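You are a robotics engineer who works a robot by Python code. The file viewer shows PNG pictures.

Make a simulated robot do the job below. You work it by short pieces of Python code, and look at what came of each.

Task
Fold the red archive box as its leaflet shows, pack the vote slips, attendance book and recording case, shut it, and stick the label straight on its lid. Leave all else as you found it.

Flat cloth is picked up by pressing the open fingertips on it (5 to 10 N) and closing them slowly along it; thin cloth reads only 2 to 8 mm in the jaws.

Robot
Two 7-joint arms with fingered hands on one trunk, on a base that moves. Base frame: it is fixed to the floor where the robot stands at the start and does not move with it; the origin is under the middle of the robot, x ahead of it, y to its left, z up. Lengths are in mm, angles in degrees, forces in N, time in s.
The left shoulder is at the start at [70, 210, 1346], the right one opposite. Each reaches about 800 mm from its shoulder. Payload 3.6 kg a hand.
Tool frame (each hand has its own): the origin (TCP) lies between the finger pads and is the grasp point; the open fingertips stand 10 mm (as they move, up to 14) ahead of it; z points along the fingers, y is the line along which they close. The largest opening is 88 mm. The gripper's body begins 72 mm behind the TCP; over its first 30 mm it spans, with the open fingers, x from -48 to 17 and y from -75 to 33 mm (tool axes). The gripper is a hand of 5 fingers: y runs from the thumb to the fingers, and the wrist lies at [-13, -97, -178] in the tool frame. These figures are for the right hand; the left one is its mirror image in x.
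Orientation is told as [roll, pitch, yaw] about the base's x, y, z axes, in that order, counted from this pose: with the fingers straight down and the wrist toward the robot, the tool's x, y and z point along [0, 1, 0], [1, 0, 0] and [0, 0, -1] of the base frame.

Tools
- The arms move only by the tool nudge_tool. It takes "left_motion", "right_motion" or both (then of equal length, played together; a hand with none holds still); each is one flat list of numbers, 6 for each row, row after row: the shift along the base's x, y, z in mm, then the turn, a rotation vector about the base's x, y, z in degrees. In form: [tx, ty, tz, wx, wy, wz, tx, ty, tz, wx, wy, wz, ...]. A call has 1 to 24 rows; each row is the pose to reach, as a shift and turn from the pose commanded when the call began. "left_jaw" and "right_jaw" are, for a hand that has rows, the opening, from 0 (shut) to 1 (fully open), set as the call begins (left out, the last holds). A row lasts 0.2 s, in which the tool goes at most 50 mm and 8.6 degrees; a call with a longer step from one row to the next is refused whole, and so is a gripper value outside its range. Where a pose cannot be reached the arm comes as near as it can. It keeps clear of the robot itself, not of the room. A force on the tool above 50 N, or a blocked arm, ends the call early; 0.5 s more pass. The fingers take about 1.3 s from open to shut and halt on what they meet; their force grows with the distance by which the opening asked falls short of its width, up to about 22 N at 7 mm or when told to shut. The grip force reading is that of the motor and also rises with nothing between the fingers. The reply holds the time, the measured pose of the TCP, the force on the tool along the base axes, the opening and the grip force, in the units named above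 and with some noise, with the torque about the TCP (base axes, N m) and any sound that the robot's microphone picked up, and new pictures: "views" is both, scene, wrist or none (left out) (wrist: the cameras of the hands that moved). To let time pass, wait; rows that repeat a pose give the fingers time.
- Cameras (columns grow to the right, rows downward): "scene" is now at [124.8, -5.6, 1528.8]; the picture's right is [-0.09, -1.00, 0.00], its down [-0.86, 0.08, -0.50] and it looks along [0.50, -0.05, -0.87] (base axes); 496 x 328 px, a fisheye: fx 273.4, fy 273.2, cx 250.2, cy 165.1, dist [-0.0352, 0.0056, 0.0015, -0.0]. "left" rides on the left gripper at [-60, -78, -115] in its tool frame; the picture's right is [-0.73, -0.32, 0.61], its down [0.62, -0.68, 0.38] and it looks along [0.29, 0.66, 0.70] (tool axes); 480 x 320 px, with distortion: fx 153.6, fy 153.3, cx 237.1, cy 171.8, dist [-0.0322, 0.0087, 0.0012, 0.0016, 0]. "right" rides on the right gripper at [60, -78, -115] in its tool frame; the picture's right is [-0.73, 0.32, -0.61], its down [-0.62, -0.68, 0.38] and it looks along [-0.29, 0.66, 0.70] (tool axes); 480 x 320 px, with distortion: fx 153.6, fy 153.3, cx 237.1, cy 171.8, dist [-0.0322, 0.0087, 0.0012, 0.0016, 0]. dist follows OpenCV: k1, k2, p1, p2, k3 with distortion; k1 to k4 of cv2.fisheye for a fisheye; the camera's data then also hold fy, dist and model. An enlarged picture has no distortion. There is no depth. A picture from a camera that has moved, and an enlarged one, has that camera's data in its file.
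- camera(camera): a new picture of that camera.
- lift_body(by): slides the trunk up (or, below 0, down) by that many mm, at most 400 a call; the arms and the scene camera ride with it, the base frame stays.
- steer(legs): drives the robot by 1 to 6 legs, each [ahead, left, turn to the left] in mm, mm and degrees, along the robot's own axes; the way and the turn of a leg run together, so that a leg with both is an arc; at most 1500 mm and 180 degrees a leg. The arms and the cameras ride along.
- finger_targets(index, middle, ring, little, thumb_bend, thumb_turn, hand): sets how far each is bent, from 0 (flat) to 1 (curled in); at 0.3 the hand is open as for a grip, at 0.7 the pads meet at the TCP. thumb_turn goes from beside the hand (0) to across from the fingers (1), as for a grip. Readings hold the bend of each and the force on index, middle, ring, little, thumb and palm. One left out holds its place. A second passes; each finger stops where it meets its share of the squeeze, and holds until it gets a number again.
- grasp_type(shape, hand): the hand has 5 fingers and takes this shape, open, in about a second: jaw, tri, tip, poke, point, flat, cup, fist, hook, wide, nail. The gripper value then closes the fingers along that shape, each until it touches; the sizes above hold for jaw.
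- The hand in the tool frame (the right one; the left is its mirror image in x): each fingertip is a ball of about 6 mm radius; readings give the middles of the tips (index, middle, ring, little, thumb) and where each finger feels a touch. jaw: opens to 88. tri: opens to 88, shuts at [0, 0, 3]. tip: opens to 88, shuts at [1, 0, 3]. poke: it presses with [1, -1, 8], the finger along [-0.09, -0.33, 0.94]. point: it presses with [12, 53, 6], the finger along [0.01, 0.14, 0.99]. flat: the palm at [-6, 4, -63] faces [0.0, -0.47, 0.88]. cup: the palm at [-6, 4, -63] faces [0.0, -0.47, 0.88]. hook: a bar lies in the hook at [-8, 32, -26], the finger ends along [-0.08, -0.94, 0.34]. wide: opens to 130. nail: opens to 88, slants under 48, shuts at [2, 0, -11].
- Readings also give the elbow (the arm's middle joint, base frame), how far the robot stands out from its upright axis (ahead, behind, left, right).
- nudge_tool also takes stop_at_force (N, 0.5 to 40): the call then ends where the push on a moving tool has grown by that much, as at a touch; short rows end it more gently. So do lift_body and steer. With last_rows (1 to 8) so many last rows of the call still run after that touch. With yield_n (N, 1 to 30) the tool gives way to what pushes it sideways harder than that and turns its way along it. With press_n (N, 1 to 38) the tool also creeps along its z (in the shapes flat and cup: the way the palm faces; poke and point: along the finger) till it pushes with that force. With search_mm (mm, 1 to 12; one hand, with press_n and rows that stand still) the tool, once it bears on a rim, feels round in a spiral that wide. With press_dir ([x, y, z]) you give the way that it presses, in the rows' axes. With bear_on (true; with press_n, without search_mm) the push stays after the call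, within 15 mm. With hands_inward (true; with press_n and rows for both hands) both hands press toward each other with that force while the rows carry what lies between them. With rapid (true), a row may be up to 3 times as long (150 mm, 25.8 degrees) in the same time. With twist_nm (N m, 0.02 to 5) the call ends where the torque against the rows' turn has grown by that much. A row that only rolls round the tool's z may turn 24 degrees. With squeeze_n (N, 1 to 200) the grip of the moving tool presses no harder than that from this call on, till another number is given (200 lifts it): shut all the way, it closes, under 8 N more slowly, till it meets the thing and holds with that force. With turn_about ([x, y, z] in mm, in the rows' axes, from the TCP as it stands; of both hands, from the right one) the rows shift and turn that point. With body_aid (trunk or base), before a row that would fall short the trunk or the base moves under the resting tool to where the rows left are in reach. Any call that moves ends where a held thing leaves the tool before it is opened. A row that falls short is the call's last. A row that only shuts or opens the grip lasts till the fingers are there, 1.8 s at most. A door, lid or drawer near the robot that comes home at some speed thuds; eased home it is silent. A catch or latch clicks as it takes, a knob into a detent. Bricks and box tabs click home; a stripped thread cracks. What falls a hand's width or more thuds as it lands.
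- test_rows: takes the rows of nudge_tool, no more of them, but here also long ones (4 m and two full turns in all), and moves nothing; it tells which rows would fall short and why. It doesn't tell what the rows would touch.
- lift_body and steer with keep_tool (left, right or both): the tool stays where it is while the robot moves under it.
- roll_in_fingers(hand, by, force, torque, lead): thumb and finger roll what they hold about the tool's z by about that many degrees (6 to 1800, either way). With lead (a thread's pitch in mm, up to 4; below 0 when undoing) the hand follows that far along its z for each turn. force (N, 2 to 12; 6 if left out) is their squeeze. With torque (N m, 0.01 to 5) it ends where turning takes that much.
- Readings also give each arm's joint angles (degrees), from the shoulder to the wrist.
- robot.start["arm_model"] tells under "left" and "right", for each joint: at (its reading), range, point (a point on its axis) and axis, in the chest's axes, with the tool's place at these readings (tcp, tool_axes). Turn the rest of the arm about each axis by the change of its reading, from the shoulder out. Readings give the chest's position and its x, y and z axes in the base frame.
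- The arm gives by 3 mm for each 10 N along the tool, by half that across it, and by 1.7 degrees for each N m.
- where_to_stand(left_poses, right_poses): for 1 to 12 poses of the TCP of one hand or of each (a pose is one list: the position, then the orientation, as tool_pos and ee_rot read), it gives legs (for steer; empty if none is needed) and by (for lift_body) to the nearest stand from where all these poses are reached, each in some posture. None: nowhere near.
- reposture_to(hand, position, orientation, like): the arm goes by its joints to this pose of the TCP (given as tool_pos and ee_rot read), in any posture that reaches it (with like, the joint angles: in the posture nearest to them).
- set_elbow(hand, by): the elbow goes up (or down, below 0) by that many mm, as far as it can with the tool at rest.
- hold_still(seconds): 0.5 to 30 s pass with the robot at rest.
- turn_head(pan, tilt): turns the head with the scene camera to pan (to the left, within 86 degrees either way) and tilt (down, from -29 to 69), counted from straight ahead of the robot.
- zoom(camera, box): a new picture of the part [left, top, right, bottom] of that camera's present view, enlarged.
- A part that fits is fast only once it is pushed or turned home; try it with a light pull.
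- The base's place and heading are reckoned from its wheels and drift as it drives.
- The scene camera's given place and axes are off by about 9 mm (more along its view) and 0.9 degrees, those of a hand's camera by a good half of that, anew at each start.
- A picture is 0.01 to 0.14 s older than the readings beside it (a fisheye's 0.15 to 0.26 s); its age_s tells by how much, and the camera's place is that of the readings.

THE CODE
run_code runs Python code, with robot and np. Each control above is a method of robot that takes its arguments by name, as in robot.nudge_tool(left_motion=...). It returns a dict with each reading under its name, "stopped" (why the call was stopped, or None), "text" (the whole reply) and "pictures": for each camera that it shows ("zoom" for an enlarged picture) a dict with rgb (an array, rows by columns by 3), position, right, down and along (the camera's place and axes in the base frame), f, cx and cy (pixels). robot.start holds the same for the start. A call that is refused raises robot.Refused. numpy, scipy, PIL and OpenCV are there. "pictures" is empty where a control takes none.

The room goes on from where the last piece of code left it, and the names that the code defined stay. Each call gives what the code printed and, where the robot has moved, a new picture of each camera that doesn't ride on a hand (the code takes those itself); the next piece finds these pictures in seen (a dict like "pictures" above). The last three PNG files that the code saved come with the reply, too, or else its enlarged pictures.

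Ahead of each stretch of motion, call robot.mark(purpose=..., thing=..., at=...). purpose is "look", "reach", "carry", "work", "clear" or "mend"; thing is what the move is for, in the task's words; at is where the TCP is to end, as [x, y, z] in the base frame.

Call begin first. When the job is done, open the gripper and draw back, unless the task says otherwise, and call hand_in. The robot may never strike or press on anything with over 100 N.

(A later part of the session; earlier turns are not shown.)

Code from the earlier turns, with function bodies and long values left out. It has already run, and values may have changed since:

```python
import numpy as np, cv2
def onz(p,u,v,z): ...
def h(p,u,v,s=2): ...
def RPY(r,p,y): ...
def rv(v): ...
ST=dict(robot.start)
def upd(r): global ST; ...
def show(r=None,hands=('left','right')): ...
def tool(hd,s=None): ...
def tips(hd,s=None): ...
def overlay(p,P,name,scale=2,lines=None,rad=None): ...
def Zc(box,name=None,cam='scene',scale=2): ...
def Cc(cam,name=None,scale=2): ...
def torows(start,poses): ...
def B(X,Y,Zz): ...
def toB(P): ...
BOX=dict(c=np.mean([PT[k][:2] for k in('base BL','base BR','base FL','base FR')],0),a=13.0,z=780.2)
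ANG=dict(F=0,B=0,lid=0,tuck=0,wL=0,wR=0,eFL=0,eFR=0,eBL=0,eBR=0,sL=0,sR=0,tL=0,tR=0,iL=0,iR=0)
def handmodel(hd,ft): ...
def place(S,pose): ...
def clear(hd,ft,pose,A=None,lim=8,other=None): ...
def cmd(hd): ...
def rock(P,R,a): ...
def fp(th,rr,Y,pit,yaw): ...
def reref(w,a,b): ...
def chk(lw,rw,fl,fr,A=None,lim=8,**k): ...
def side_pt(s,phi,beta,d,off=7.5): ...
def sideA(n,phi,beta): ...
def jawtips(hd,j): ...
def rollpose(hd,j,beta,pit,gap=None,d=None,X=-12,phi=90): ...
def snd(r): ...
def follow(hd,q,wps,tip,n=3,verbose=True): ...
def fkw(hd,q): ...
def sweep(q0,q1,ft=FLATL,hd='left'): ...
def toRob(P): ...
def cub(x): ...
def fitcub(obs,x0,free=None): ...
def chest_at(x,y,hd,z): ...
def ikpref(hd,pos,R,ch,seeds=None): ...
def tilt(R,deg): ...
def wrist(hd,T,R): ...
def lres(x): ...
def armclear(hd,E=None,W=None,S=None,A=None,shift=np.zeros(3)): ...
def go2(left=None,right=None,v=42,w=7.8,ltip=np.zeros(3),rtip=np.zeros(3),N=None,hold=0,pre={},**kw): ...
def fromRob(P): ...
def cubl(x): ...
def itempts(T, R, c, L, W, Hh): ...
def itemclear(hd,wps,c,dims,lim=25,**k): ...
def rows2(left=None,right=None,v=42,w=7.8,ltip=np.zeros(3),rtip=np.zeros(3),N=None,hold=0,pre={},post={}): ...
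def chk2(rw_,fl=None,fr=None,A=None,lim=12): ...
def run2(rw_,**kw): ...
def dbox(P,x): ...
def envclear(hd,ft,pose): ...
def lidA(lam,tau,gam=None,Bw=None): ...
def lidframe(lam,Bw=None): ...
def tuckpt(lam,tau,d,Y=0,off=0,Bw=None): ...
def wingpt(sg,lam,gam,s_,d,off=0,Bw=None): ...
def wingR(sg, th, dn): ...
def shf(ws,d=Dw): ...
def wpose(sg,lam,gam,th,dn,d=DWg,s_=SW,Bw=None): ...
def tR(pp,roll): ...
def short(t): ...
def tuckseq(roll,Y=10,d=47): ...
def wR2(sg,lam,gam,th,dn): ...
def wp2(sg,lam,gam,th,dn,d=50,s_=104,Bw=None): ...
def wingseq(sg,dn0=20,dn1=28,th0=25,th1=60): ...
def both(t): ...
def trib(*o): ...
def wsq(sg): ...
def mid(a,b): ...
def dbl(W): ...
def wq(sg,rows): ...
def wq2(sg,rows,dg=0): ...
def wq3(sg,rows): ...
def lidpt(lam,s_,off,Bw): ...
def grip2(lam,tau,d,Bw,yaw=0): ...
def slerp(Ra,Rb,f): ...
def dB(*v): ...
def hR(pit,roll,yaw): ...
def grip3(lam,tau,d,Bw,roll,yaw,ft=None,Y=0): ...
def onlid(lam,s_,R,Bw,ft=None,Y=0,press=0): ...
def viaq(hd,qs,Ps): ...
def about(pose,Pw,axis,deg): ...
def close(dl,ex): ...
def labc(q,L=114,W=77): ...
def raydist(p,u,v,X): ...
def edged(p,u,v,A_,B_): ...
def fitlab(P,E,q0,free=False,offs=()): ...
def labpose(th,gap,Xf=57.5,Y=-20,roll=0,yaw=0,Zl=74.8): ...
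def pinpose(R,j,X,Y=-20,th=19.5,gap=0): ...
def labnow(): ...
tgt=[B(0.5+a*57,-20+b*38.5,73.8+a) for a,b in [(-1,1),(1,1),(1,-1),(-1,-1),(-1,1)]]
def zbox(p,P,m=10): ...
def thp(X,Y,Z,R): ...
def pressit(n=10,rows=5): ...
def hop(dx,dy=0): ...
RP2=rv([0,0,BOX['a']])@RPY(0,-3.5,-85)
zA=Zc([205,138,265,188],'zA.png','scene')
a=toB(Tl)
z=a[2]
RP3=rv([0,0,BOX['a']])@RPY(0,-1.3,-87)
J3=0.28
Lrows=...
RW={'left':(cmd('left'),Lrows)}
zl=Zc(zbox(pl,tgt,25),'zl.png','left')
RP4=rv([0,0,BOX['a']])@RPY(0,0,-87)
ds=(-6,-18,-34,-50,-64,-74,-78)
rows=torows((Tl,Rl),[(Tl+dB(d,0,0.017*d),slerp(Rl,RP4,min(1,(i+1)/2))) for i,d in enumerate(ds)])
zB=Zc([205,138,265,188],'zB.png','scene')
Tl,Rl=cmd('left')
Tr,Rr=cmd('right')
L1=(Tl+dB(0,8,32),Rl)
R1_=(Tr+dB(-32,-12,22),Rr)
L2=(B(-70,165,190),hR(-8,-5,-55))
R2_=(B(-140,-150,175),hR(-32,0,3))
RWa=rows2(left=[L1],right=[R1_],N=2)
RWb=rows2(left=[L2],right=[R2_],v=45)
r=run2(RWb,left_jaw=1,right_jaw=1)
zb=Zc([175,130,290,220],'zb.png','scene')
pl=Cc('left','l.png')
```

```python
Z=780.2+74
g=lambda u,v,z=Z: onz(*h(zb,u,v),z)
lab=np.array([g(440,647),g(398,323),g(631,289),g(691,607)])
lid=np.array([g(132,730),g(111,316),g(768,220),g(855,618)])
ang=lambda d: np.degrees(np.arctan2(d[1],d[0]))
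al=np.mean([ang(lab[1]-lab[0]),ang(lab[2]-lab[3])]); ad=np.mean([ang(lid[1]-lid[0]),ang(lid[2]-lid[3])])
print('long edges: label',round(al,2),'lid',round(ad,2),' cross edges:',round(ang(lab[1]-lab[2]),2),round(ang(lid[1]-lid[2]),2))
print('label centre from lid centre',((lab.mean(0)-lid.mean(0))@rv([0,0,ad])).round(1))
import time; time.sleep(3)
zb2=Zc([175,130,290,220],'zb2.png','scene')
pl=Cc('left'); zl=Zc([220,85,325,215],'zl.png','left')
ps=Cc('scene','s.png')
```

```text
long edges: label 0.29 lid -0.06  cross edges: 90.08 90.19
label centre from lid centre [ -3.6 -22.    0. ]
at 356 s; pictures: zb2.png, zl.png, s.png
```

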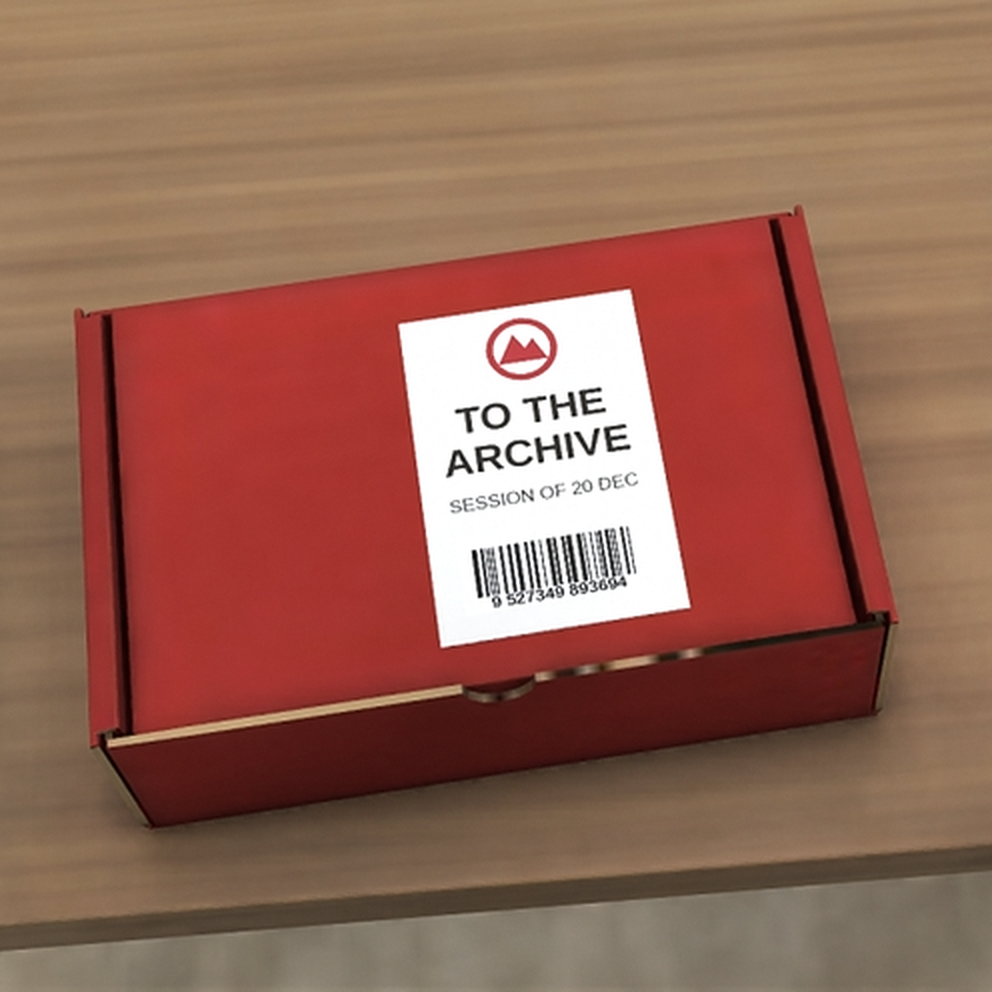

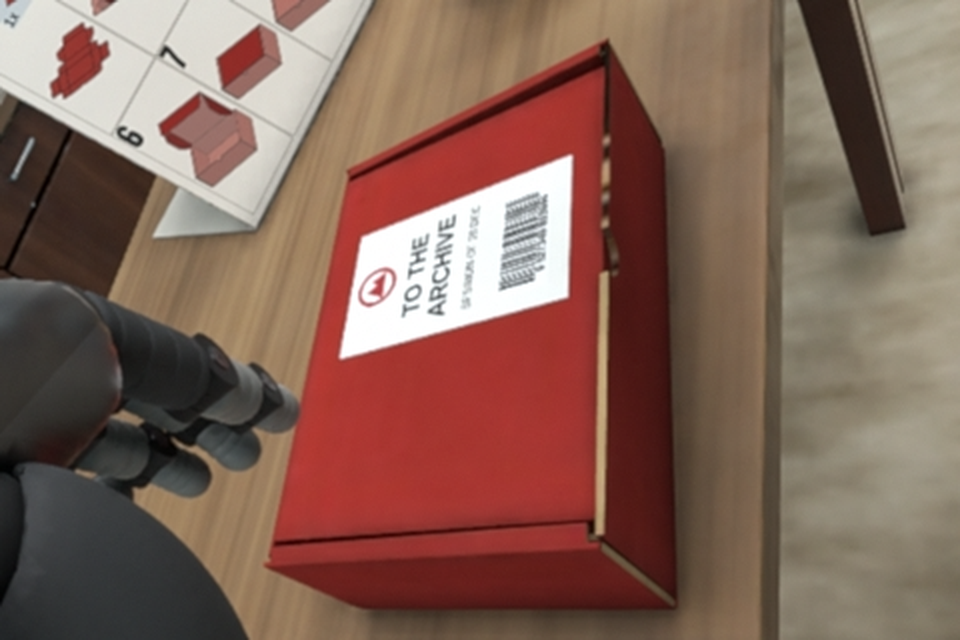

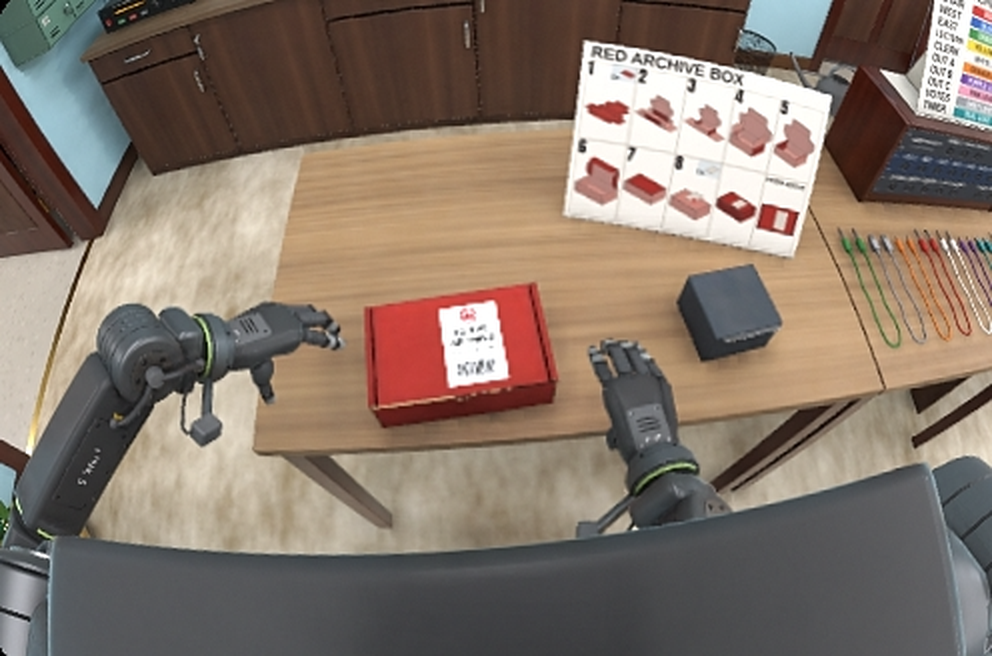

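Request:
hand_in()

```text
Handed in.
```

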